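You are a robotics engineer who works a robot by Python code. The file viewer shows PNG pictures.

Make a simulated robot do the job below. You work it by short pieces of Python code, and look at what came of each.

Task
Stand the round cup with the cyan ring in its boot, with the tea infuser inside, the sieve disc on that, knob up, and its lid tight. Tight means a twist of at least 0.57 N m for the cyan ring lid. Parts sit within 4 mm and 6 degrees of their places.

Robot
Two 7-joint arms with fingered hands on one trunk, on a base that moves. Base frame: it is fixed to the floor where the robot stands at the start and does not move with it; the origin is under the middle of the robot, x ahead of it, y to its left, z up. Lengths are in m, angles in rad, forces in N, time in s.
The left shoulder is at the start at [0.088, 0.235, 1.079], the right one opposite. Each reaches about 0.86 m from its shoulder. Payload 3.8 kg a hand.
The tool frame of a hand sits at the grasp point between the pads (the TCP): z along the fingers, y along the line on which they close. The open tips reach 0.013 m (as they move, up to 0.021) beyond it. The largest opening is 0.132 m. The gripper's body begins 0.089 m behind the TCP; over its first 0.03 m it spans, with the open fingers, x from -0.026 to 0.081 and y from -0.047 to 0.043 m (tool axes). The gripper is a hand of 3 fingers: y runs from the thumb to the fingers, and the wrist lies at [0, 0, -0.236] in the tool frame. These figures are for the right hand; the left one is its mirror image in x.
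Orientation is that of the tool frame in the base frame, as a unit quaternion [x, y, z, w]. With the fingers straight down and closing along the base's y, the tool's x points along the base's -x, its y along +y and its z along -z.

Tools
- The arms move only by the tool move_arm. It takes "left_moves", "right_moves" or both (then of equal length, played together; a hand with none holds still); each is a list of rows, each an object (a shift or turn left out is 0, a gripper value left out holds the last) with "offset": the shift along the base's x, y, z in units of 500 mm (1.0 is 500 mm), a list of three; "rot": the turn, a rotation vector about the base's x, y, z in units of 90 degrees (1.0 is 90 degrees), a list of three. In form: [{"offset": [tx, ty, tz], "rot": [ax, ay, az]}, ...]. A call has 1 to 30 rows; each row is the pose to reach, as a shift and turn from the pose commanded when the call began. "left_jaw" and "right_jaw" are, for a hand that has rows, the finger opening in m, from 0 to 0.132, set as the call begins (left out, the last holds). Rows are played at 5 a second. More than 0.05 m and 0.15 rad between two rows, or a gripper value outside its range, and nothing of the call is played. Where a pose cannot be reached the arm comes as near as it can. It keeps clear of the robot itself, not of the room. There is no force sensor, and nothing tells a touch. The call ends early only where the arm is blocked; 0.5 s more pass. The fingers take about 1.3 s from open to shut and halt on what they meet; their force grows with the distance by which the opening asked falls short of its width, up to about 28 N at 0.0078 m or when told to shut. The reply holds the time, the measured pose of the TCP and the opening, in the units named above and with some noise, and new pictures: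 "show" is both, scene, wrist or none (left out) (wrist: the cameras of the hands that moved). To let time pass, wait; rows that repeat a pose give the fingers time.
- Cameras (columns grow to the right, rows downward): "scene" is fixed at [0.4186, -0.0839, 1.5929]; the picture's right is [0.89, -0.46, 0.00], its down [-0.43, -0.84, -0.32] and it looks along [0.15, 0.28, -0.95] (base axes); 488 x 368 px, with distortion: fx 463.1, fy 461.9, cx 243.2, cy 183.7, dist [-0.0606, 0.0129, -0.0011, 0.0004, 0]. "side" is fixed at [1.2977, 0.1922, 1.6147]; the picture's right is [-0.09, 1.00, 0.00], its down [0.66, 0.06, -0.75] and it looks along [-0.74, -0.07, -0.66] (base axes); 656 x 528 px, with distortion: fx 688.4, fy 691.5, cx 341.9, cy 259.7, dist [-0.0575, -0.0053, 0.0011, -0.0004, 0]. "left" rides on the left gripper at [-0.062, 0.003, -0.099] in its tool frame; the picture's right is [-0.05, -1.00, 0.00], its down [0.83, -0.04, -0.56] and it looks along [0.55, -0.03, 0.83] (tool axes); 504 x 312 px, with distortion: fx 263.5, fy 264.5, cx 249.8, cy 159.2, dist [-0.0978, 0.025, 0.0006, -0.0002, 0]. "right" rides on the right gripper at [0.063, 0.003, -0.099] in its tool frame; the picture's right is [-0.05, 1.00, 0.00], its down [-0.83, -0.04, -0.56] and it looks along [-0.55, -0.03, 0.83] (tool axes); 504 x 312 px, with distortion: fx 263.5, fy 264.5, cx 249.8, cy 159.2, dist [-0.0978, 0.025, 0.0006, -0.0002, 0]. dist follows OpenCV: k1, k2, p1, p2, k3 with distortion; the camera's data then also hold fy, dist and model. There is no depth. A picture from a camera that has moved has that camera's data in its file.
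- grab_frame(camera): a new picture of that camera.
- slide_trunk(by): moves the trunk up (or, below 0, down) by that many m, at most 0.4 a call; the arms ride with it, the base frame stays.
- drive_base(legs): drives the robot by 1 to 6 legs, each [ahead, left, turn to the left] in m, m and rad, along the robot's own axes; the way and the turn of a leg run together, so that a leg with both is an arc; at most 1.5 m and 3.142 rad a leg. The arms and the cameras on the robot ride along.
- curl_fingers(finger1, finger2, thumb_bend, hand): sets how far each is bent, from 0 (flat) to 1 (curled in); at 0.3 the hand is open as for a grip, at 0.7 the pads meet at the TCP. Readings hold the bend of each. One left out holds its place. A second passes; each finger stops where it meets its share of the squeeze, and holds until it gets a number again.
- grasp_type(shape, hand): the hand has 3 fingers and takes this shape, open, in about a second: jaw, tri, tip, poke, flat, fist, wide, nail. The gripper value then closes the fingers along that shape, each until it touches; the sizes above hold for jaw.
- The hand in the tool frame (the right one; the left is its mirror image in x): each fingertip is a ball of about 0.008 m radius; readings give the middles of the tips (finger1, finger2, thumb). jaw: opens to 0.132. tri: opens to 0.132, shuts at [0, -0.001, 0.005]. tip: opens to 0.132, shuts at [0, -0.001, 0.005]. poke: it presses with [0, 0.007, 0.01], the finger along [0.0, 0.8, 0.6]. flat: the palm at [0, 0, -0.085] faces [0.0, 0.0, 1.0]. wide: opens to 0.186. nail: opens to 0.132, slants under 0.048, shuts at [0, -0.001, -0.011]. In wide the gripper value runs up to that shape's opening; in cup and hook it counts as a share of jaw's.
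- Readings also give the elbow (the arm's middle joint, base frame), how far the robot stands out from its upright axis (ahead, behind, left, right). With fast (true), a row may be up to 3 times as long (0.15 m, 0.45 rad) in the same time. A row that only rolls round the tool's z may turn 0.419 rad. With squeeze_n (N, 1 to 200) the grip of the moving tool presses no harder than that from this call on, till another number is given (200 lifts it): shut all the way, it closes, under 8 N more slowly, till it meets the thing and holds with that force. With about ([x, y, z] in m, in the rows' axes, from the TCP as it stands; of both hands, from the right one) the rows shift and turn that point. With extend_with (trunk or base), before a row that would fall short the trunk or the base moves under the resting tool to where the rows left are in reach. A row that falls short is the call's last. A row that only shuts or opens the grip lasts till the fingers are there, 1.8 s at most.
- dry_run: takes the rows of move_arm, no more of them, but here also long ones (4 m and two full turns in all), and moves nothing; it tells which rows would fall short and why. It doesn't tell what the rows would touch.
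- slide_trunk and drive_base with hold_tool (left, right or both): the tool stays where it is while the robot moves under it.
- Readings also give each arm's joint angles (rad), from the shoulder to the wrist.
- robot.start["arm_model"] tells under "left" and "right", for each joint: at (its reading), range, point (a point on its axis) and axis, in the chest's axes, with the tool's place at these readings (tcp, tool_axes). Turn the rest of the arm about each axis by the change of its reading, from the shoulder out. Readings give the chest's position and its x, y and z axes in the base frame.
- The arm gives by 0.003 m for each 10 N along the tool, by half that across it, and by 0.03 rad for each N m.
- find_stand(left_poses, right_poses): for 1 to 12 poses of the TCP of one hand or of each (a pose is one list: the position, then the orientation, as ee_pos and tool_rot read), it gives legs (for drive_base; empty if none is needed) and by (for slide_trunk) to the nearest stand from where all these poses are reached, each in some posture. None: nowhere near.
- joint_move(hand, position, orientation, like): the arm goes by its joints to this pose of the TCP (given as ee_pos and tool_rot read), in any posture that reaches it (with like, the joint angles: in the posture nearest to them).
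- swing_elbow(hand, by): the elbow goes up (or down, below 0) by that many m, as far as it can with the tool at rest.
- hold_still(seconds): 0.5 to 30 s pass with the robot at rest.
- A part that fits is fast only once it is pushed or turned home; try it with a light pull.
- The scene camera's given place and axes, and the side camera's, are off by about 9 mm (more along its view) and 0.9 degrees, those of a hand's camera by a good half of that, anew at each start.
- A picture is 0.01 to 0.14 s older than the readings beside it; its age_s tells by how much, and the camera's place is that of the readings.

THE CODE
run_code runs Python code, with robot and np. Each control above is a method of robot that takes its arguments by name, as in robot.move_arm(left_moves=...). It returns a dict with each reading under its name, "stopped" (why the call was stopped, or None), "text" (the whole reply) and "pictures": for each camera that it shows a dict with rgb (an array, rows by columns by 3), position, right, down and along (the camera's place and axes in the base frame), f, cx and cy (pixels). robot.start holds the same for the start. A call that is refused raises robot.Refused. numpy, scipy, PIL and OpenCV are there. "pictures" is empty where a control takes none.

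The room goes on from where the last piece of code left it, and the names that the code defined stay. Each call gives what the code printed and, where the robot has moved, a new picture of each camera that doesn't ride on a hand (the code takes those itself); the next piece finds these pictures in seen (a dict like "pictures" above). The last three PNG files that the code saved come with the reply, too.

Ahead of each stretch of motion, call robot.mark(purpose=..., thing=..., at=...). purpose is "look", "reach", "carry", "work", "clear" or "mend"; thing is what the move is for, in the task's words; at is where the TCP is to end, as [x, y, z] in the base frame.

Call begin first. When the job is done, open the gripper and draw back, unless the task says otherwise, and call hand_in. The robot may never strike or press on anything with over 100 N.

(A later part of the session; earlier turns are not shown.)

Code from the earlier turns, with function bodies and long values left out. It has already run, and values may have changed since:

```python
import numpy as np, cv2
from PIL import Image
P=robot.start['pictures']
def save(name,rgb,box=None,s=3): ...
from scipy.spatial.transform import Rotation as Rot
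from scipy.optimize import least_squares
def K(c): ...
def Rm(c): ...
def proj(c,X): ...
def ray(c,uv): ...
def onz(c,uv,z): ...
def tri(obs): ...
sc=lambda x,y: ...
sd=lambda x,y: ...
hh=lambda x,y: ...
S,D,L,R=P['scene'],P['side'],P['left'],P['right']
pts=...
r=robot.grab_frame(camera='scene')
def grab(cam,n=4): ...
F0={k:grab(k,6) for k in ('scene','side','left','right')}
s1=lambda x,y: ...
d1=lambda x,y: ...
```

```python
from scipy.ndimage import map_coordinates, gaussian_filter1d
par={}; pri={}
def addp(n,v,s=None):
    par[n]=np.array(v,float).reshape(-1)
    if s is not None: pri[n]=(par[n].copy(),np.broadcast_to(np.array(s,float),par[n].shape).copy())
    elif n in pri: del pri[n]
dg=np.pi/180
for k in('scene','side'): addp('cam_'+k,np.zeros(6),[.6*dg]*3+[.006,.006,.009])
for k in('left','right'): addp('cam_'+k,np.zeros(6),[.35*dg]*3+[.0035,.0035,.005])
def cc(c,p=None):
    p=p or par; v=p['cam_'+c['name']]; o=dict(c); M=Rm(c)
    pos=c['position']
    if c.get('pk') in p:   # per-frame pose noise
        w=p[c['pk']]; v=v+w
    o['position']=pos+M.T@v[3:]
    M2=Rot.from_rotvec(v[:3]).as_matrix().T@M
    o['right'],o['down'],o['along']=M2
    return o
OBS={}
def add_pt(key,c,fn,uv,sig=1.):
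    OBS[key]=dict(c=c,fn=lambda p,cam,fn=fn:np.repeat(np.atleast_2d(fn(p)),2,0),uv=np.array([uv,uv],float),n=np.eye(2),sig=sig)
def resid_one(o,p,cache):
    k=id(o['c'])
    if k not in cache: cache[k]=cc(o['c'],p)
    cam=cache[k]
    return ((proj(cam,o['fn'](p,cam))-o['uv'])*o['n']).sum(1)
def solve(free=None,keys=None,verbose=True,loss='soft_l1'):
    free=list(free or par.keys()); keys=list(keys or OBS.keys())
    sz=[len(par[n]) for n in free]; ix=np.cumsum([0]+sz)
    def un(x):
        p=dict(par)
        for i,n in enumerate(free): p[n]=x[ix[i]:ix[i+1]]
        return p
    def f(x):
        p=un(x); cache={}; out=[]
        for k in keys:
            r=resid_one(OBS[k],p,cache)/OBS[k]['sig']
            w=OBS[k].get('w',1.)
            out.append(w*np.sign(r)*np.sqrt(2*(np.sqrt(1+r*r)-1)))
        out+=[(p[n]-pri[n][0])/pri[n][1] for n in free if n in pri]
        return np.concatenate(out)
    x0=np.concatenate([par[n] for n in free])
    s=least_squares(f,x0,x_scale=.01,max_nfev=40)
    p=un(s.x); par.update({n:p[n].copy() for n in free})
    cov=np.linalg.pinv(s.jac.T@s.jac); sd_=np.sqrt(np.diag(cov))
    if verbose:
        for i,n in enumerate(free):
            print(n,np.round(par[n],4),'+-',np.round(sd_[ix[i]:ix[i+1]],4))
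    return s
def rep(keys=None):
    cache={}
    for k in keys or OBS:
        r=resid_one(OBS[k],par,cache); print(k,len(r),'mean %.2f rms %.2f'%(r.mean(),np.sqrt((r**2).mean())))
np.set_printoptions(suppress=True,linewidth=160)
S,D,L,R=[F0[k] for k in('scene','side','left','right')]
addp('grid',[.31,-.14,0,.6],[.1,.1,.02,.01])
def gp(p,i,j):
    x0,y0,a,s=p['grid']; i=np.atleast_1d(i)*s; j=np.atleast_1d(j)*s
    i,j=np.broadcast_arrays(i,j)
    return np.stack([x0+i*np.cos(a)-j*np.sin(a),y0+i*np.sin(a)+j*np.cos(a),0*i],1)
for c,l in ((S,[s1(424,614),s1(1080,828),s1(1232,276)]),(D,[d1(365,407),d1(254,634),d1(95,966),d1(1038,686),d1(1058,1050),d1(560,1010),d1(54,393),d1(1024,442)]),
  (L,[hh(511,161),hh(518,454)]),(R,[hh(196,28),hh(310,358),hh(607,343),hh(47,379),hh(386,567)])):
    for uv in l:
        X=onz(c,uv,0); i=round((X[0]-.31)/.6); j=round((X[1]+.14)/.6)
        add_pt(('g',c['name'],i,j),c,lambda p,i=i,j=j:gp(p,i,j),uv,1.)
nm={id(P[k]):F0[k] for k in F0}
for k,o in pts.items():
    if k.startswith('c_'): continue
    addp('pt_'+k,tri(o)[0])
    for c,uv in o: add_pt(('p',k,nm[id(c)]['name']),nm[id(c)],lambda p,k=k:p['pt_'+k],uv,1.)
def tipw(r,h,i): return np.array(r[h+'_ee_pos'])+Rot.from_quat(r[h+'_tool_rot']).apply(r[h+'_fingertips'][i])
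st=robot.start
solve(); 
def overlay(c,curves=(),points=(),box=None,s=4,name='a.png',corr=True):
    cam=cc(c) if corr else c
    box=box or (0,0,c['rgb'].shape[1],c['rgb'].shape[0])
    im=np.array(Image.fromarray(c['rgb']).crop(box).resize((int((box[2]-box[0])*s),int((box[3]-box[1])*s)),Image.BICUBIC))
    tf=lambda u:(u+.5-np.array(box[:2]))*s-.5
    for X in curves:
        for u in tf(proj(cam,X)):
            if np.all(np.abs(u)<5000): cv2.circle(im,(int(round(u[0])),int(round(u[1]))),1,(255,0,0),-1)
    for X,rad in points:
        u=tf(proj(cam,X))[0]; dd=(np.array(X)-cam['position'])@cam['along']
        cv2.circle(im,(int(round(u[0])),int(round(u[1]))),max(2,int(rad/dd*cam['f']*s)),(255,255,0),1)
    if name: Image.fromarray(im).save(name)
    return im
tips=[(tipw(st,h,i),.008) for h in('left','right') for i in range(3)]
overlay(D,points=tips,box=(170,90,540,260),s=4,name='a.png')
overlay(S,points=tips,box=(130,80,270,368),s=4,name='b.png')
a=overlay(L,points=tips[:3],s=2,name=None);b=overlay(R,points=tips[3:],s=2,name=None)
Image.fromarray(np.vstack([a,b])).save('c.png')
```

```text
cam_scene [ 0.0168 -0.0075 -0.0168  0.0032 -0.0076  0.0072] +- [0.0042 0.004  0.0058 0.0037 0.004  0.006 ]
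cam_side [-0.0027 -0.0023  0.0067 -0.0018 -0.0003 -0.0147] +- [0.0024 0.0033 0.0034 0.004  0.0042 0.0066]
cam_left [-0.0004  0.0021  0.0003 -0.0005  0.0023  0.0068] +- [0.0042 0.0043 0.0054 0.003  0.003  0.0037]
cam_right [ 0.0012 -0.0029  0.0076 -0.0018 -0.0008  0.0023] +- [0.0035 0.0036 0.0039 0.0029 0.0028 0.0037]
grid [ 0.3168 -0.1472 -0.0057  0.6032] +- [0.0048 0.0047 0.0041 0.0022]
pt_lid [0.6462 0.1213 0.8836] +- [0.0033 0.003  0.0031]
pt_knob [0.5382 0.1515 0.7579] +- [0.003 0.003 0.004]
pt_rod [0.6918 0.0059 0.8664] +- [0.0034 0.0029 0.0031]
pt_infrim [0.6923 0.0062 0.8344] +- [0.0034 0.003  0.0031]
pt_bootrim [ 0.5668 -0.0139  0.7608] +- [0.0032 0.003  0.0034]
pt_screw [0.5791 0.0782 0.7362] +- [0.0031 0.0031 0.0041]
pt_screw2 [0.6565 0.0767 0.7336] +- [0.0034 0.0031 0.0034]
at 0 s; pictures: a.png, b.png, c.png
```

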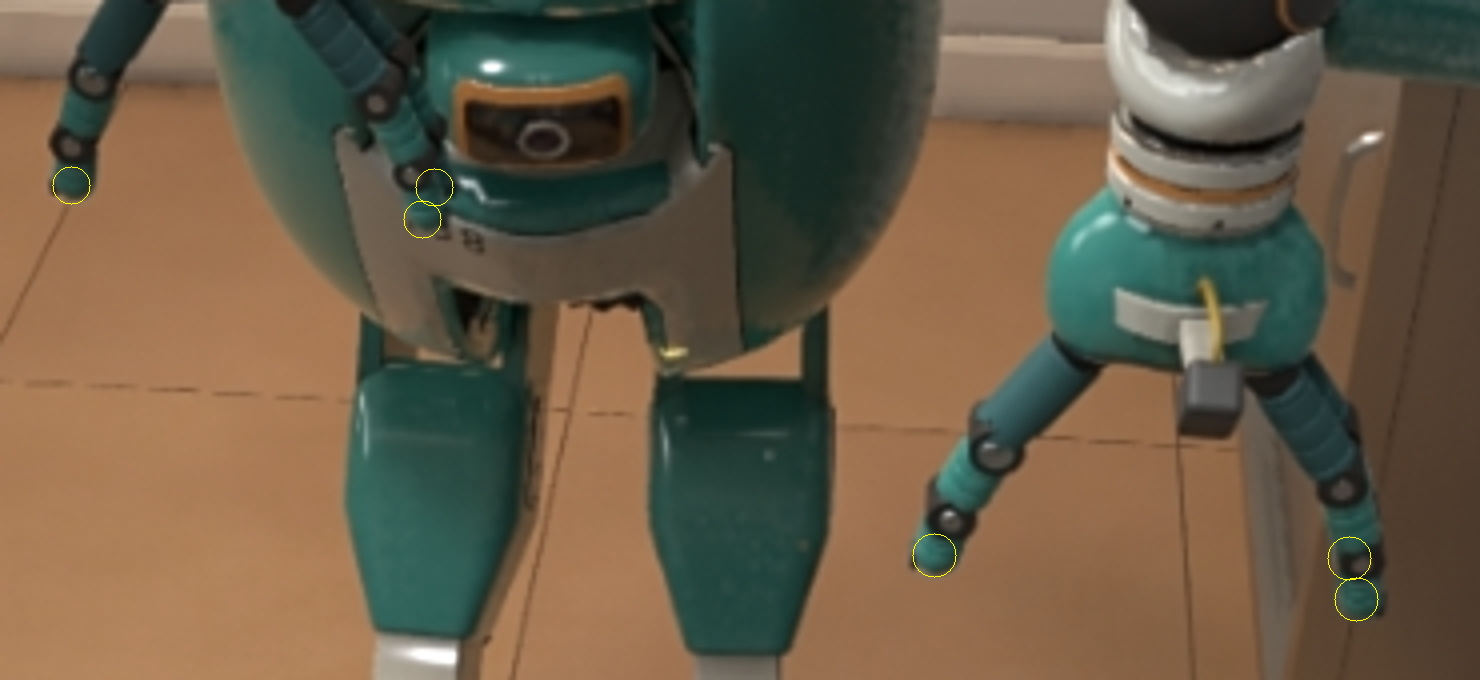

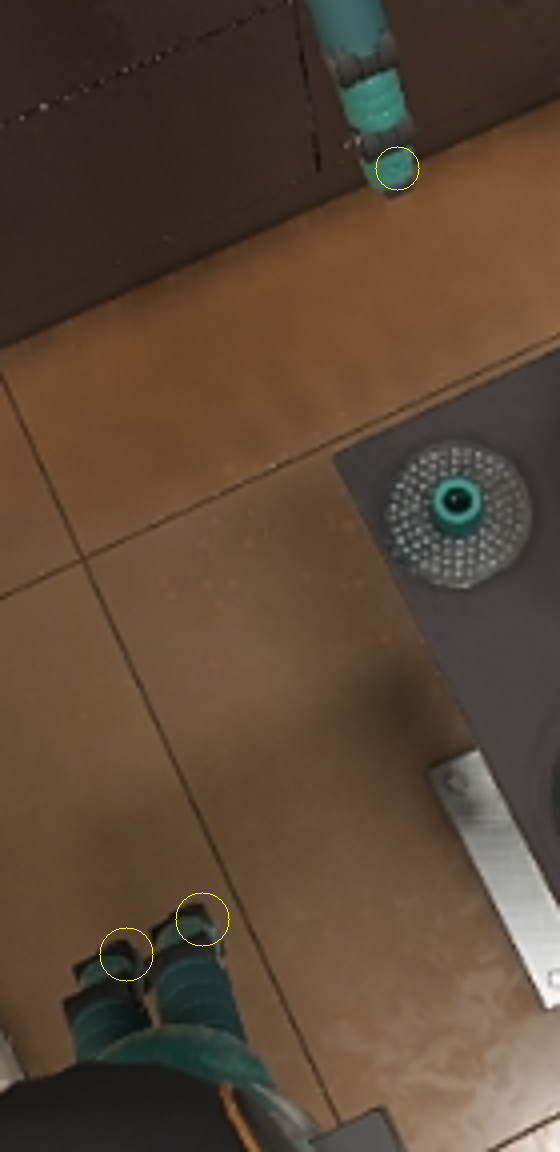

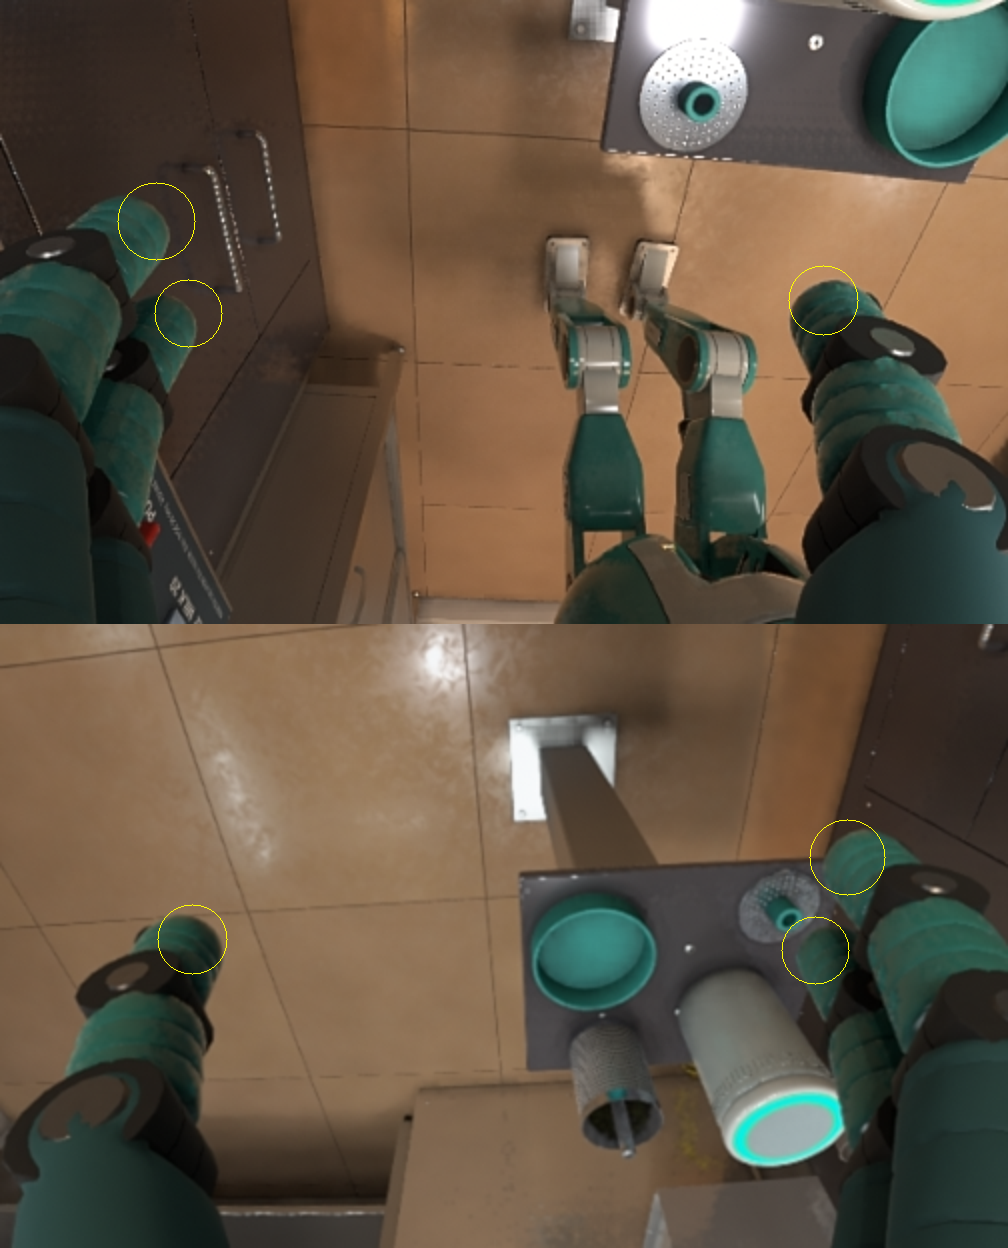

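```python
def circ(cx,cy,z,r,t): t=np.asarray(t,float); return np.stack([cx+r*np.cos(t),cy+r*np.sin(t),z+0*t],1)
def chan(c,ch):
    im=c['img'] if 'img' in c else c['rgb'].astype(np.float32)
    if ch=='gray': return im.mean(2)
    if ch=='teal': return (im[...,1]+im[...,2])/2-im[...,0]
    if ch=='red': return im[...,0]
    if ch=='green': return im[...,1]
    if ch=='blue': return im[...,2]
def track(key,c,fn,ts,mode,ch='gray',rng=3,thr=4,sig=.5,w=None,mask=None,show=False):
    # fn(p,cam,t)->Nx3 ; mode: 'dark','bright','edge','up','down' (along the normal)
    cam=cc(c); ts=np.asarray(ts,float)
    u=proj(cam,fn(par,cam,ts)); u2=proj(cam,fn(par,cam,ts+1e-4))
    front=((fn(par,cam,ts)-cam['position'])@cam['along'])>.03
    Y=(fn(par,cam,ts)-cam['position'])@Rm(cam).T; front&=(np.hypot(Y[:,0],Y[:,1])/np.abs(Y[:,2]))<1.4
    tg=u2-u; tg/=np.linalg.norm(tg,axis=1,keepdims=True)+1e-12; n=np.stack([-tg[:,1],tg[:,0]],1)
    I=chan(c,ch); H,W=I.shape; ss=np.arange(-rng-2,rng+2.01,.1)
    keep=[];uv=[]
    for i in range(len(ts)):
        if not front[i] or not(3<u[i,0]<W-4 and 3<u[i,1]<H-4): continue
        if mask is not None and not mask(u[i]): continue
        pr=np.mean([map_coordinates(I,[u[i,1]+ss*n[i,1]+k*tg[i,1],u[i,0]+ss*n[i,0]+k*tg[i,0]],order=1,mode='nearest') for k in(-1,0,1)],0)
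        if mode in('dark','bright'):
            g=gaussian_filter1d(pr,7,mode='nearest'); g=(np.roll(g,18)+np.roll(g,-18))/2-g
            if mode=='bright': g=-g
        else:
            g=gaussian_filter1d(pr,6,order=1,mode='nearest')*10
            g=np.abs(g) if mode=='edge' else (g if mode=='up' else -g)
        g=g[20:-20]; j=int(np.argmax(g))
        if g[j]<thr or j in(0,len(g)-1): continue
        keep.append(i); uv.append(u[i]+ss[20+j]*n[i])
    if len(keep)<2:
        OBS.pop(key,None); return 0
    tk=ts[keep]
    OBS[key]=dict(c=c,fn=lambda p,cam,fn=fn,tk=tk:fn(p,cam,tk),uv=np.array(uv),n=n[keep],sig=sig,w=w if w else min(1,np.sqrt(12/len(keep))))
    return len(keep)
def showobs(c,box=None,s=4,name='a.png',curves=()):
    im=overlay(c,curves=curves,box=box,s=s,name=None); box=box or(0,0)
    cam=cc(c)
    for k,o in OBS.items():
        if o['c'] is c:
            for u in o['uv']:
                q=(u+.5-np.array(box[:2]))*s-.5; cv2.circle(im,(int(round(q[0])),int(round(q[1]))),2,(255,255,0),-1)
            for u in proj(cam,o['fn'](par,cam)):
                q=(u+.5-np.array(box[:2]))*s-.5; cv2.circle(im,(int(round(q[0])),int(round(q[1]))),1,(255,0,0),-1)
    if name: Image.fromarray(im).save(name)
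    return im
def floormask(c):
    im=c['img']; r,g,b=im[...,0],im[...,1],im[...,2]
    m=((r>g*1.12)&(g>b*1.15)&(r>85)).astype(np.uint8)
    m=cv2.morphologyEx(m,cv2.MORPH_CLOSE,np.ones((3,3),np.uint8)); m=cv2.erode(m,np.ones((9,9),np.uint8))
    return lambda u:m[int(u[1]),int(u[0])]>0
def trackfloor(c,tag,rng=2.5):
    m=floormask(c)
    for i in range(-2,3):
        track(('fx',tag,i),c,lambda p,cam,t,i=i:gp(p,i,t),np.arange(-2.5,1.2,.04),'dark',rng=rng,thr=2.5,sig=.5,mask=m)
    for j in range(-2,2):
        track(('fy',tag,j),c,lambda p,cam,t,j=j:gp(p,t,j),np.arange(-2.3,2.2,.04),'dark',rng=rng,thr=2.5,sig=.5,mask=m)
for k,c in F0.items(): trackfloor(c,k+'0')
h2=lambda x,y:(x/2-.5,y/2-.5)
for c,h,l in((L,'left',[h2(130,236),h2(163,328),h2(828,316)]),(R,'right',[h2(863,244),h2(830,337),h2(185,328)])):
    for i,uv in enumerate(l): add_pt(('tip',h,i),c,lambda p,X=tipw(st,h,i):X,uv,3.)
d4=lambda x,y:(170+x/4-.5,90+y/4-.5)
for h,i,uv in(('left',2,d4(935,552)),('left',0,d4(1358,598)),('right',2,d4(71,185))):
    add_pt(('tipD',h,i),D,lambda p,X=tipw(st,h,i):X,uv,1.)
add_pt(('tipS','left',2),S,lambda p,X=tipw(st,'left',2):X,(130+393/4-.5,80+170/4-.5),1.)
solve()
for k,c in F0.items(): trackfloor(c,k+'0',1.5)
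solve(); rep()
a=showobs(S,s=2,name=None);b=showobs(L,s=2,name=None);c_=showobs(R,s=2,name=None)
Image.fromarray(a).save('a.png');Image.fromarray(np.vstack([b,c_])).save('b.png');showobs(D,s=2,name='c.png');
```

```text
cam_scene [ 0.0135 -0.0055 -0.0055  0.0029 -0.011   0.0152] +- [0.0011 0.0014 0.0024 0.0015 0.0014 0.0018]
cam_side [-0.0032 -0.0014  0.0033 -0.0029 -0.     -0.0133] +- [0.0007 0.0018 0.0017 0.0022 0.0012 0.0018]
cam_left [-0.      0.0002 -0.0038  0.0024 -0.001   0.0121] +- [0.0008 0.0015 0.0021 0.0008 0.0008 0.001 ]
cam_right [-0.0011  0.      0.0111 -0.0024 -0.0035  0.0054] +- [0.001  0.0016 0.0021 0.0009 0.0008 0.0011]
grid [ 0.3188 -0.1434 -0.0028  0.6006] +- [0.0012 0.0011 0.0024 0.0005]
pt_lid [0.6461 0.1211 0.882 ] +- [0.0013 0.0012 0.0015]
pt_knob [0.5393 0.1519 0.7559] +- [0.0011 0.0011 0.0021]
pt_rod [0.6911 0.006  0.8642] +- [0.0014 0.0012 0.0015]
pt_infrim [0.6917 0.0063 0.8321] +- [0.0014 0.0013 0.0016]
pt_bootrim [ 0.5665 -0.0131  0.7589] +- [0.0014 0.0012 0.002 ]
pt_screw [0.5798 0.079  0.7333] +- [0.0012 0.0012 0.0022]
pt_screw2 [0.6563 0.0769 0.7321] +- [0.0014 0.0014 0.002 ]
cam_scene [ 0.0136 -0.0053 -0.0053  0.0027 -0.011   0.0154] +- [0.001  0.0013 0.0023 0.0014 0.0014 0.0018]
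cam_side [-0.0033 -0.0015  0.0032 -0.0029 -0.     -0.0133] +- [0.0007 0.0018 0.0017 0.0022 0.0012 0.0018]
cam_left [ 0.0001  0.0003 -0.0039  0.0024 -0.001   0.012 ] +- [0.0008 0.0015 0.0021 0.0008 0.0008 0.001 ]
cam_right [-0.0012  0.0001  0.011  -0.0024 -0.0035  0.0054] +- [0.001  0.0016 0.0021 0.0009 0.0008 0.0011]
grid [ 0.3189 -0.1434 -0.0026  0.6006] +- [0.0012 0.0011 0.0024 0.0005]
pt_lid [0.6461 0.1211 0.882 ] +- [0.0013 0.0012 0.0015]
pt_knob [0.5393 0.1519 0.756 ] +- [0.0011 0.0011 0.0021]
pt_rod [0.6911 0.006  0.8641] +- [0.0014 0.0012 0.0015]
pt_infrim [0.6917 0.0064 0.8321] +- [0.0014 0.0013 0.0016]
pt_bootrim [ 0.5665 -0.0131  0.7589] +- [0.0014 0.0012 0.002 ]
pt_screw [0.5798 0.079  0.7334] +- [0.0012 0.0012 0.0022]
pt_screw2 [0.6563 0.0769 0.732 ] +- [0.0014 0.0014 0.002 ]
('g', 'scene', 0, 1) 2 mean -0.07 rms 0.58
('g', 'scene', 1, 0) 2 mean 0.27 rms 0.44
('g', 'scene', 2, 1) 2 mean -9.35 rms 9.49
('g', 'side', -2, -1) 2 mean -0.18 rms 0.37
('g', 'side', -1, -1) 2 mean -0.00 rms 0.48
('g', 'side', 0, -1) 2 mean -0.00 rms 0.33
('g', 'side', -1, 1) 2 mean 0.20 rms 0.62
('g', 'side', 0, 1) 2 mean 0.07 rms 0.40
('g', 'side', 0, 0) 2 mean 0.37 rms 0.45
('g', 'side', -2, -2) 2 mean 0.35 rms 0.89
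('g', 'side', -2, 1) 2 mean -0.06 rms 0.62
('g', 'left', 0, 1) 2 mean -0.03 rms 0.45
('g', 'left', -1, 1) 2 mean 0.06 rms 0.66
('g', 'right', 0, -1) 2 mean 0.56 rms 0.57
('g', 'right', 1, -1) 2 mean 0.61 rms 0.75
('g', 'right', 1, 0) 2 mean 0.17 rms 0.26
('g', 'right', 1, -2) 2 mean -0.09 rms 0.39
('g', 'right', 2, -1) 2 mean 0.39 rms 0.58
('p', 'lid', 'scene') 2 mean 0.07 rms 0.12
('p', 'lid', 'side') 2 mean -0.02 rms 0.08
('p', 'lid', 'right') 2 mean -0.06 rms 0.08
('p', 'knob', 'scene') 2 mean 0.17 rms 0.20
('p', 'knob', 'left') 2 mean 0.01 rms 0.13
('p', 'knob', 'right') 2 mean 0.03 rms 0.04
('p', 'rod', 'scene') 2 mean -0.09 rms 0.16
('p', 'rod', 'side') 2 mean -0.08 rms 0.22
('p', 'rod', 'right') 2 mean 0.17 rms 0.18
('p', 'infrim', 'scene') 2 mean -0.27 rms 0.28
('p', 'infrim', 'side') 2 mean -0.14 rms 0.26
('p', 'infrim', 'right') 2 mean 0.05 rms 0.06
('p', 'bootrim', 'scene') 2 mean -0.09 rms 0.14
('p', 'bootrim', 'side') 2 mean -0.09 rms 0.21
('p', 'bootrim', 'right') 2 mean 0.13 rms 0.15
('p', 'screw', 'scene') 2 mean 0.34 rms 0.39
('p', 'screw', 'left') 2 mean -0.01 rms 0.31
('p', 'screw', 'right') 2 mean 0.16 rms 0.23
('p', 'screw2', 'scene') 2 mean 0.07 rms 0.32
('p', 'screw2', 'side') 2 mean 0.09 rms 0.36
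('p', 'screw2', 'right') 2 mean -0.42 rms 0.46
('fx', 'scene0', 0) 26 mean 0.04 rms 0.08
('fx', 'scene0', 1) 16 mean 0.05 rms 0.10
('fx', 'scene0', 2) 9 mean -0.07 rms 0.10
('fy', 'scene0', 0) 29 mean 0.02 rms 0.07
('fy', 'scene0', 1) 44 mean -0.01 rms 0.13
('fx', 'side0', -2) 43 mean -0.03 rms 0.24
('fx', 'side0', -1) 55 mean 0.00 rms 0.16
('fx', 'side0', 0) 53 mean -0.02 rms 0.11
('fy', 'side0', -2) 16 mean 0.00 rms 0.08
('fy', 'side0', -1) 68 mean -0.01 rms 0.09
('fy', 'side0', 0) 27 mean 0.05 rms 0.29
('fy', 'side0', 1) 54 mean -0.04 rms 0.10
('fx', 'left0', -2) 17 mean -0.07 rms 0.19
('fx', 'left0', -1) 22 mean 0.05 rms 0.22
('fx', 'left0', 0) 23 mean -0.02 rms 0.12
('fy', 'left0', -2) 4 mean -0.17 rms 0.18
('fy', 'left0', -1) 24 mean -0.04 rms 0.08
('fy', 'left0', 0) 11 mean 0.14 rms 0.18
('fy', 'left0', 1) 62 mean 0.01 rms 0.16
('fx', 'right0', 0) 26 mean -0.05 rms 0.12
('fx', 'right0', 1) 49 mean 0.06 rms 0.18
('fx', 'right0', 2) 26 mean -0.04 rms 0.22
('fy', 'right0', -2) 14 mean 0.09 rms 0.13
('fy', 'right0', -1) 56 mean -0.05 rms 0.12
('fy', 'right0', 0) 45 mean -0.03 rms 0.15
('fy', 'right0', 1) 20 mean -0.02 rms 0.14
('tip', 'left', 0) 2 mean -1.57 rms 1.65
('tip', 'left', 1) 2 mean 0.16 rms 0.61
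('tip', 'left', 2) 2 mean -0.17 rms 0.44
('tip', 'right', 0) 2 mean -2.04 rms 2.22
('tip', 'right', 1) 2 mean -1.93 rms 2.21
('tip', 'right', 2) 2 mean -0.06 rms 0.21
('tipD', 'left', 2) 2 mean 0.24 rms 0.27
('tipD', 'left', 0) 2 mean 0.16 rms 0.26
('tipD', 'right', 2) 2 mean -0.47 rms 0.93
('tipS', 'left', 2) 2 mean -0.36 rms 0.40
at 0 s; pictures: a.png, b.png, c.png
```

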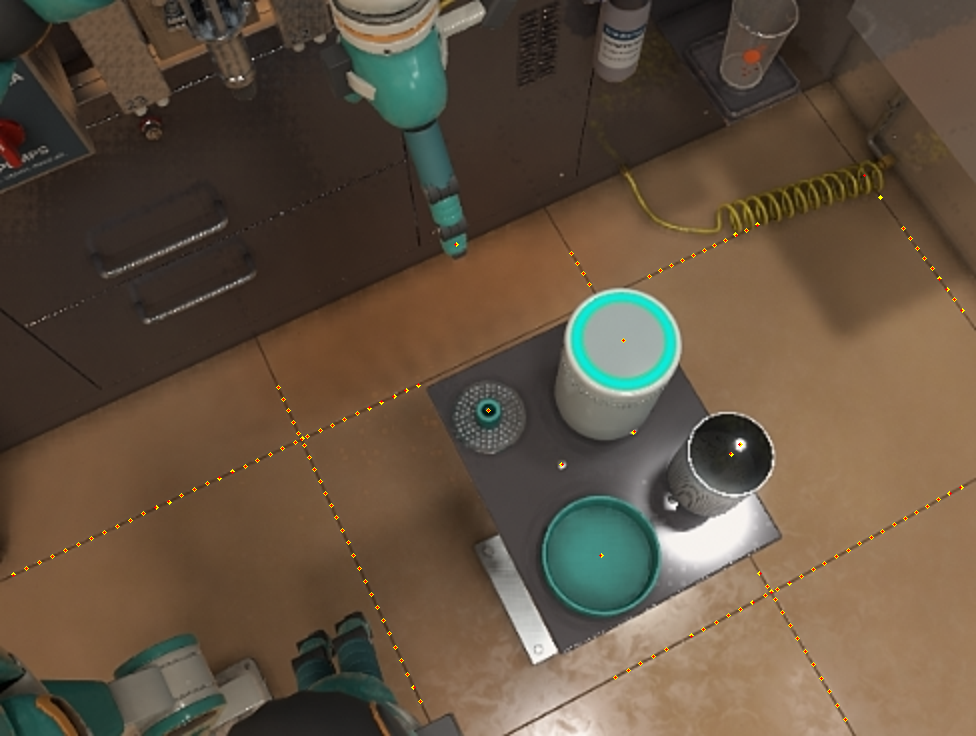

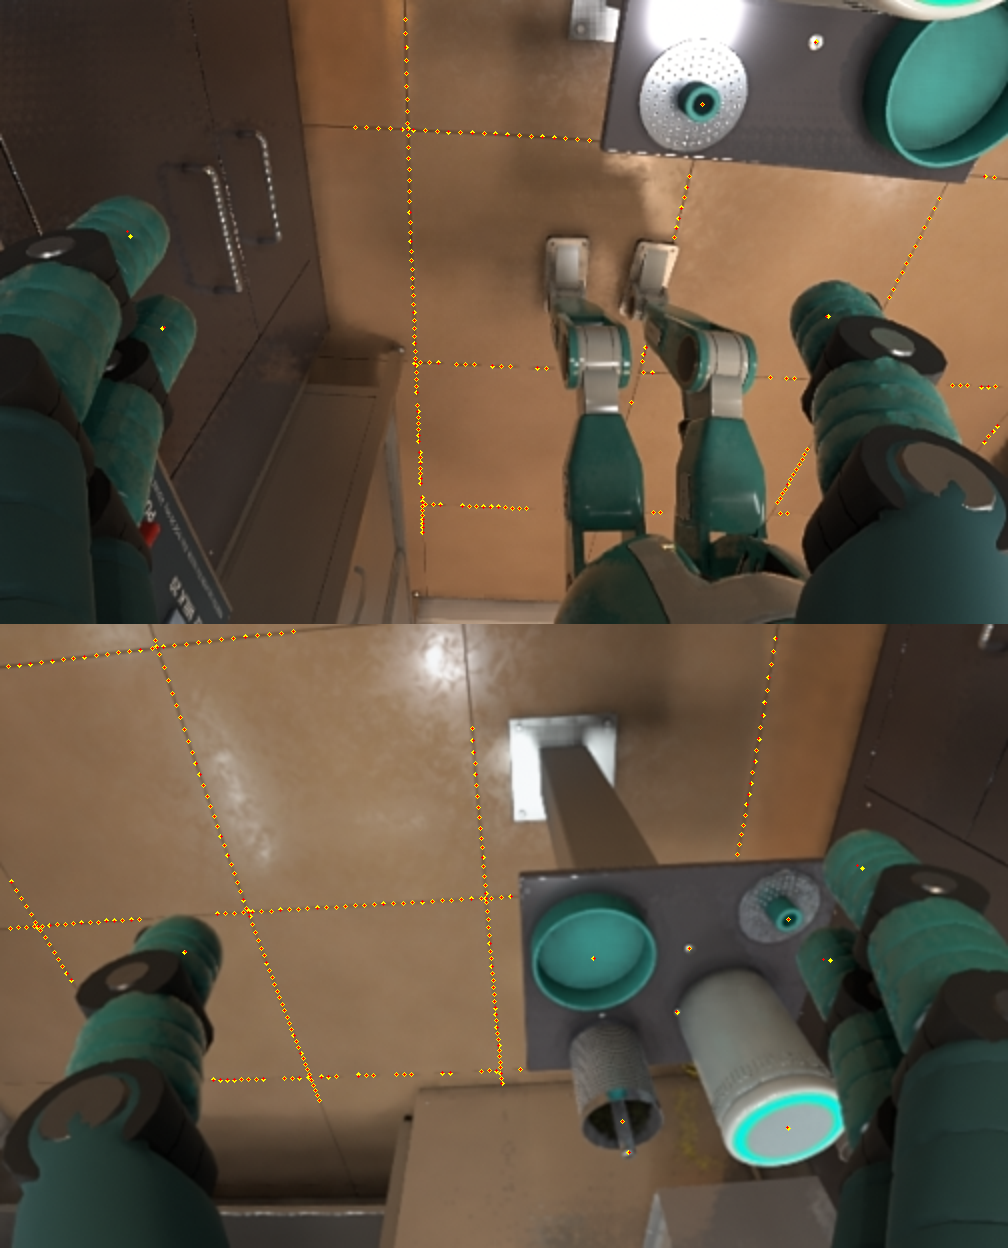

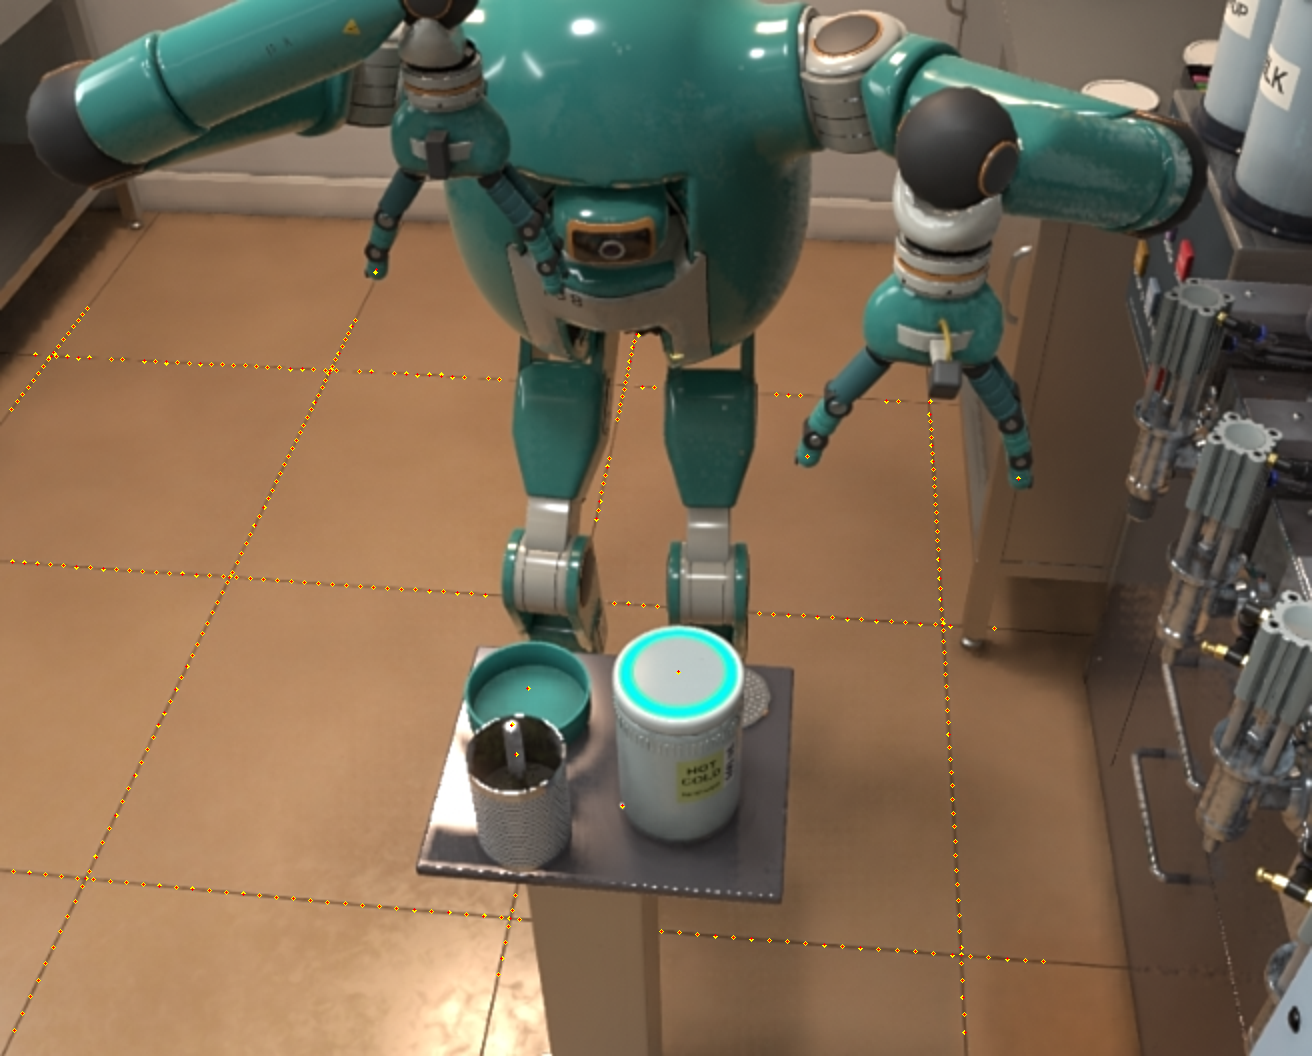

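```python
OBS.pop(('g','scene',2,1))
for k in [k for k in OBS if k[0]=='p' and k[1] in('lid','knob','infrim','bootrim')]: OBS.pop(k)
for k in('lid','knob','infrim','bootrim'): par.pop('pt_'+k)
addp('cup',[.6461,.1211],.05); addp('ring',[.882,.0385,.029],.02)  # z, r_out, r_in
addp('boot',[.5665,-.0131],.05); addp('bootd',[.759,.047],.02)
addp('inf',[.6917,.0064],.05); addp('infd',[.832,.0325],.02)
addp('disc',[.5393,.1519],.05); addp('discd',[.733,.031,.756,.0075],.02)
T=np.linspace(0,2*np.pi,60,endpoint=False)
f_ro=lambda p,cam,t:circ(*p['cup'],p['ring'][0],p['ring'][1],t)
f_ri=lambda p,cam,t:circ(*p['cup'],p['ring'][0],p['ring'][2],t)
f_br=lambda p,cam,t:circ(*p['boot'],*p['bootd'],t)
f_ir=lambda p,cam,t:circ(*p['inf'],*p['infd'],t)
f_do=lambda p,cam,t:circ(*p['disc'],*p['discd'][:2],t)
f_kn=lambda p,cam,t:circ(*p['disc'],*p['discd'][2:],t)
for it in range(2):
    rg=2.5 if it==0 else 1.5
    for k in('scene','side','right'):
        c=F0[k]
        track(('ro',k),c,f_ro,T,'edge','red',rng=rg,thr=15)
        track(('ri',k),c,f_ri,T,'edge','red',rng=rg,thr=15)
    for k in F0:
        track(('br',k),F0[k],f_br,T,'bright','green',rng=rg,thr=8)
    track(('ir','scene'),S,f_ir,T,'bright','gray',rng=rg,thr=15)
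    track(('ir','side'),D,f_ir,T,'bright','gray',rng=rg,thr=40)
    for k in('scene','left','right'):
        track(('kn',k),F0[k],f_kn,T[::3],'bright','green',rng=rg,thr=8)
    for k in('left','right'):
        track(('do',k),F0[k],f_do,T,'edge','gray',rng=rg,thr=5)
    solve(verbose=it==1)
rep([k for k in OBS if k[0] in('ro','ri','br','ir','kn','do')])
showobs(S,(200,130,400,340),5,'a.png');showobs(D,(200,300,410,460),6,'b.png')
a=showobs(R,(250,100,440,280),5,None);b=showobs(L,(300,0,490,100),5,None);Image.fromarray(np.vstack([a,b])).save('c.png')
```

```text
cam_scene [ 0.0127 -0.006  -0.0054  0.0039 -0.0122  0.0146] +- [0.0008 0.0011 0.0022 0.001  0.0009 0.0015]
cam_side [-0.0034 -0.0019  0.003  -0.0024 -0.0005 -0.0133] +- [0.0006 0.0017 0.0016 0.002  0.0009 0.0017]
cam_left [-0.0001  0.0006 -0.0041  0.0025 -0.0012  0.0122] +- [0.0007 0.0014 0.0019 0.0007 0.0006 0.0009]
cam_right [-0.0013  0.      0.0106 -0.0024 -0.0037  0.0056] +- [0.0009 0.0014 0.0019 0.0008 0.0007 0.0009]
grid [ 0.3189 -0.1438 -0.0022  0.6006] +- [0.0011 0.001  0.0022 0.0005]
pt_rod [0.6914 0.0061 0.8644] +- [0.0014 0.0012 0.0016]
pt_screw [0.58   0.079  0.7333] +- [0.0011 0.0012 0.0022]
pt_screw2 [0.6564 0.0769 0.7323] +- [0.0014 0.0013 0.0019]
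cup [0.6472 0.1214] +- [0.0007 0.0007]
ring [0.8838 0.0422 0.0333] +- [0.0007 0.0002 0.0002]
boot [ 0.568  -0.0133] +- [0.0007 0.0007]
bootd [0.7627 0.0508] +- [0.0007 0.0002]
inf [0.6925 0.006 ] +- [0.0008 0.0008]
infd [0.8349 0.0356] +- [0.0008 0.0002]
disc [0.5394 0.1519] +- [0.0006 0.0006]
discd [0.7292 0.0324 0.7571 0.0083] +- [0.0009 0.0002 0.0008 0.0001]
('ro', 'scene') 60 mean -0.19 rms 0.34
('ri', 'scene') 60 mean 0.09 rms 0.17
('ro', 'side') 60 mean 0.14 rms 0.37
('ri', 'side') 55 mean -0.16 rms 0.35
('ro', 'right') 39 mean 0.15 rms 0.37
('ri', 'right') 60 mean 0.02 rms 0.33
('br', 'scene') 56 mean -0.09 rms 0.22
('br', 'side') 46 mean -0.11 rms 0.42
('br', 'left') 31 mean 0.03 rms 0.15
('br', 'right') 60 mean 0.08 rms 0.15
('ir', 'scene') 60 mean 0.02 rms 0.10
('ir', 'side') 35 mean -0.06 rms 0.32
('kn', 'scene') 20 mean -0.10 rms 0.14
('kn', 'left') 20 mean 0.08 rms 0.23
('kn', 'right') 20 mean -0.04 rms 0.14
('do', 'left') 38 mean -0.06 rms 0.64
('do', 'right') 34 mean 0.23 rms 0.77
at 0 s; pictures: a.png, b.png, c.png
```

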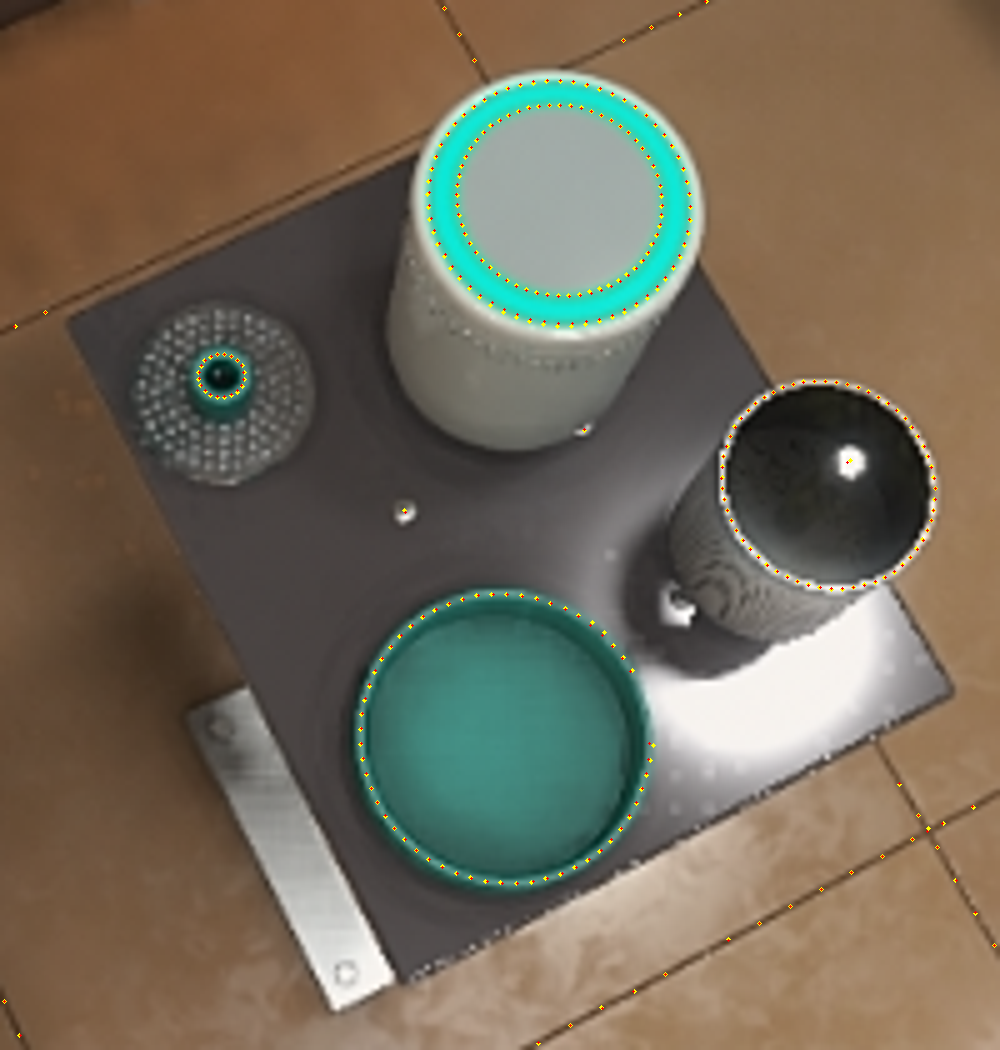

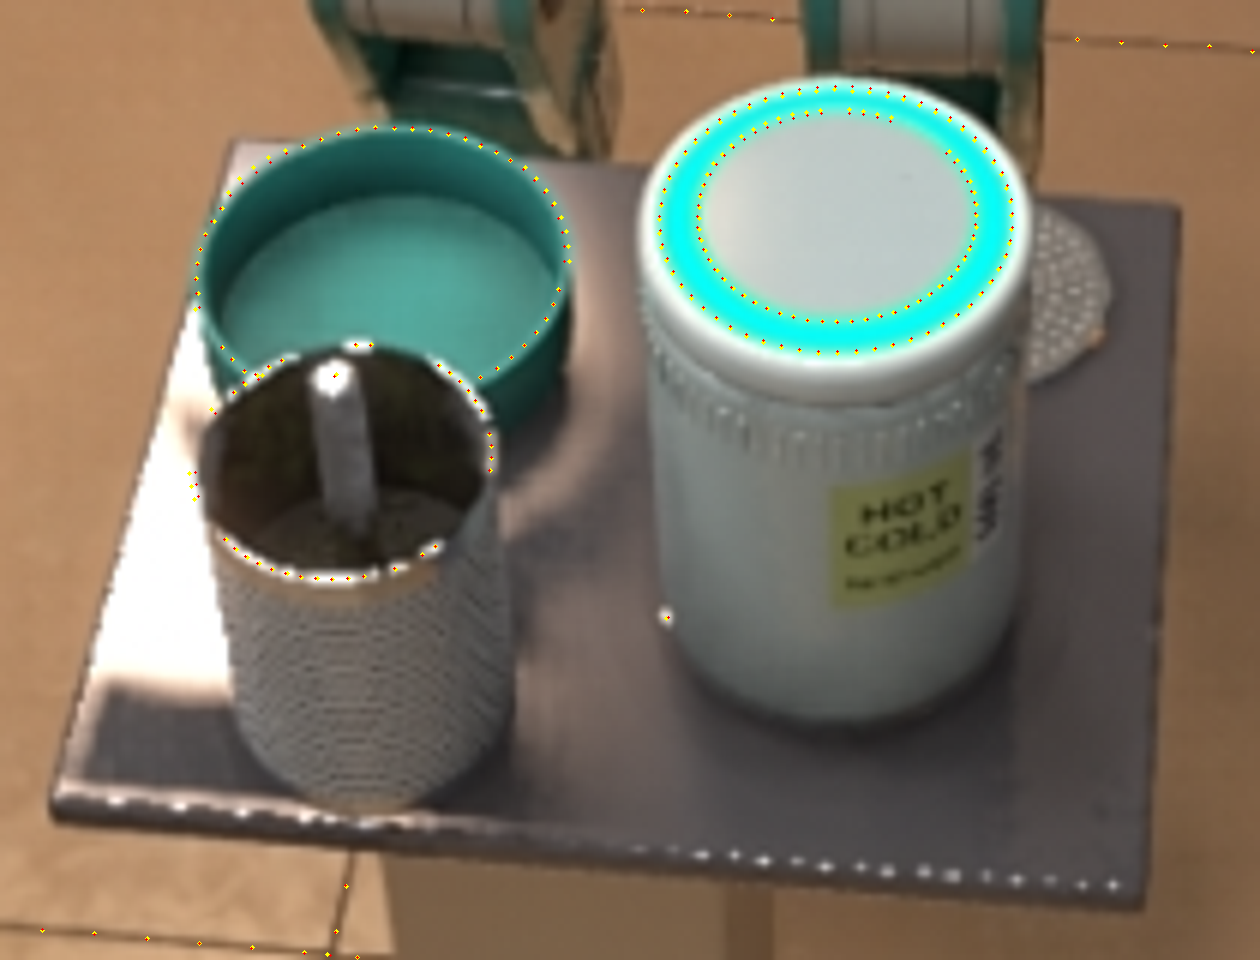

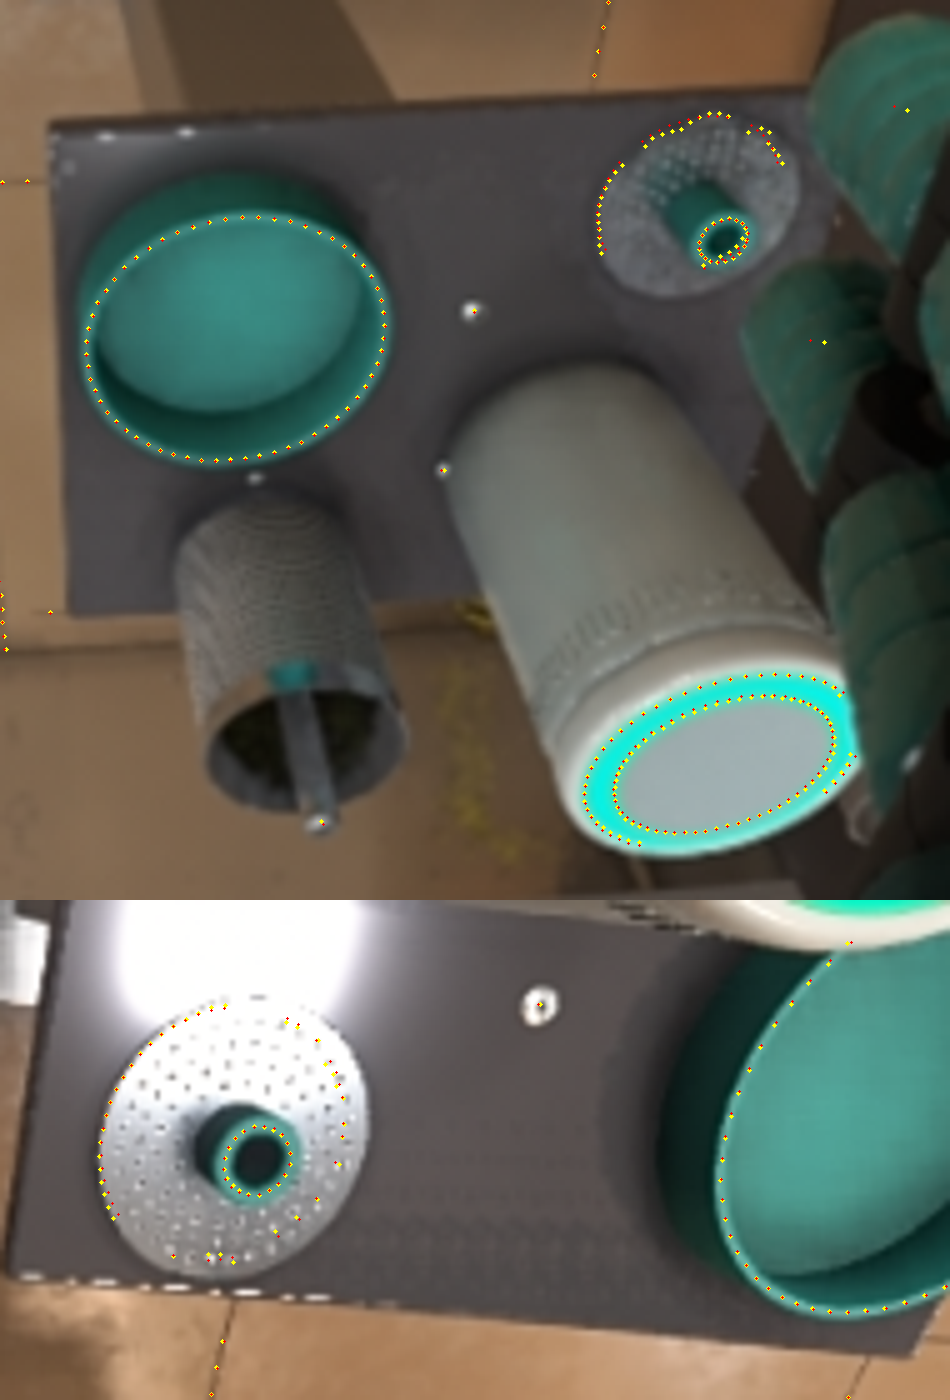

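```python
def sil(cx,cy,r,cam,z,side):
    z=np.asarray(z,float); v=cam['position'][:2]-np.array([cx,cy]); d=np.linalg.norm(v); a=np.arctan2(v[1],v[0])+side*np.arccos(min(1,r/d))
    return np.stack([cx+r*np.cos(a)+0*z,cy+r*np.sin(a)+0*z,z],1)
addp('discd',[.733,.0352,.757,.0083],.02)
addp('cupr',[.048],.02); addp('bootf',[.736,.049],.02); addp('infr',[.0355],.02); addp('lidr',[.880,.048],.02)
f_bf=lambda p,cam,t:circ(*p['boot'],*p['bootf'],t)
f_lr=lambda p,cam,t:circ(*p['cup'],*p['lidr'],t)
def azi(c,xy): v=cc(c)['position'][:2]-np.array(xy); return np.arctan2(v[1],v[0])
for it in range(2):
    rg=2.5 if it==0 else 1.5
    for k in('left','right','scene'): track(('do',k),F0[k],f_do,T,'up','gray',rng=rg,thr=4) 
    for k in('left','right','side','scene'):
        c=F0[k]; a=azi(c,par['boot'])+np.pi
        track(('bf',k),c,f_bf,a+np.linspace(-1,1,21),'edge','green',rng=rg,thr=6)
    for k in('side','right','scene'):
        c=F0[k]
        for sd_ in(-1,1):
            track(('cs',k,sd_),c,lambda p,cam,t,s=sd_:sil(*p['cup'],p['cupr'][0],cam,t,s),np.linspace(.76,.84,14),'edge','green',rng=rg,thr=5)
    solve(verbose=it==1)
rep([k for k in OBS if k[0] in('do','bf','cs')])
cx,cy=par['cup']
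cur=[circ(cx,cy,z,par['cupr'][0],np.linspace(0,6.28,120)) for z in(.731,.862)]+[circ(*par['inf'],.731,.0356,np.linspace(0,6.28,120))]
showobs(S,(200,130,400,340),5,'a.png',cur);showobs(D,(200,300,410,460),6,'b.png',cur)
a=showobs(R,(250,100,440,280),5,None,cur);b=showobs(L,(300,0,490,100),5,None);Image.fromarray(np.vstack([a,b])).save('c.png')
```

```text
cam_scene [ 0.0128 -0.006  -0.0052  0.0039 -0.0123  0.0141] +- [0.0008 0.0011 0.0022 0.0009 0.0009 0.0015]
cam_side [-0.0034 -0.0018  0.0031 -0.0025 -0.0007 -0.0135] +- [0.0005 0.0017 0.0016 0.002  0.0009 0.0017]
cam_left [-0.0003  0.0005 -0.0042  0.0026 -0.0012  0.0123] +- [0.0007 0.0014 0.0019 0.0007 0.0006 0.0009]
cam_right [-0.0012 -0.0001  0.0105 -0.0023 -0.0037  0.0056] +- [0.0009 0.0014 0.0019 0.0008 0.0007 0.0009]
grid [ 0.3188 -0.1438 -0.0023  0.6007] +- [0.0011 0.001  0.0022 0.0005]
pt_rod [0.6913 0.0061 0.8645] +- [0.0014 0.0012 0.0016]
pt_screw [0.58   0.0791 0.7334] +- [0.0011 0.0012 0.0022]
pt_screw2 [0.6563 0.0769 0.7325] +- [0.0014 0.0013 0.0019]
cup [0.6471 0.1214] +- [0.0006 0.0007]
ring [0.8839 0.0423 0.0333] +- [0.0007 0.0002 0.0002]
boot [ 0.568  -0.0133] +- [0.0007 0.0007]
bootd [0.7627 0.0508] +- [0.0007 0.0002]
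inf [0.6925 0.006 ] +- [0.0008 0.0008]
infd [0.8352 0.0357] +- [0.0008 0.0002]
disc [0.5392 0.1517] +- [0.0006 0.0006]
discd [0.7246 0.0346 0.7572 0.0083] +- [0.0009 0.0002 0.0008 0.0001]
cupr [0.0469] +- [0.0001]
bootf [0.738  0.0471] +- [0.0009 0.0004]
infr [0.0355] +- [0.02]
lidr [0.88  0.048] +- [0.02 0.02]
('do', 'left') 31 mean -0.17 rms 0.61
('do', 'right') 7 mean -0.49 rms 0.63
('do', 'scene') 9 mean 0.54 rms 0.64
('bf', 'left') 10 mean -0.10 rms 0.12
('bf', 'right') 21 mean -0.00 rms 0.08
('bf', 'side') 21 mean 0.11 rms 0.15
('cs', 'side', -1) 14 mean 0.02 rms 0.27
('cs', 'side', 1) 14 mean 0.00 rms 0.27
('cs', 'right', -1) 12 mean 0.04 rms 0.15
('cs', 'right', 1) 14 mean -0.15 rms 0.20
('cs', 'scene', -1) 11 mean -0.13 rms 0.18
('cs', 'scene', 1) 11 mean 0.19 rms 0.23
('bf', 'scene') 19 mean 0.04 rms 0.30
at 0 s; pictures: a.png, b.png, c.png
```

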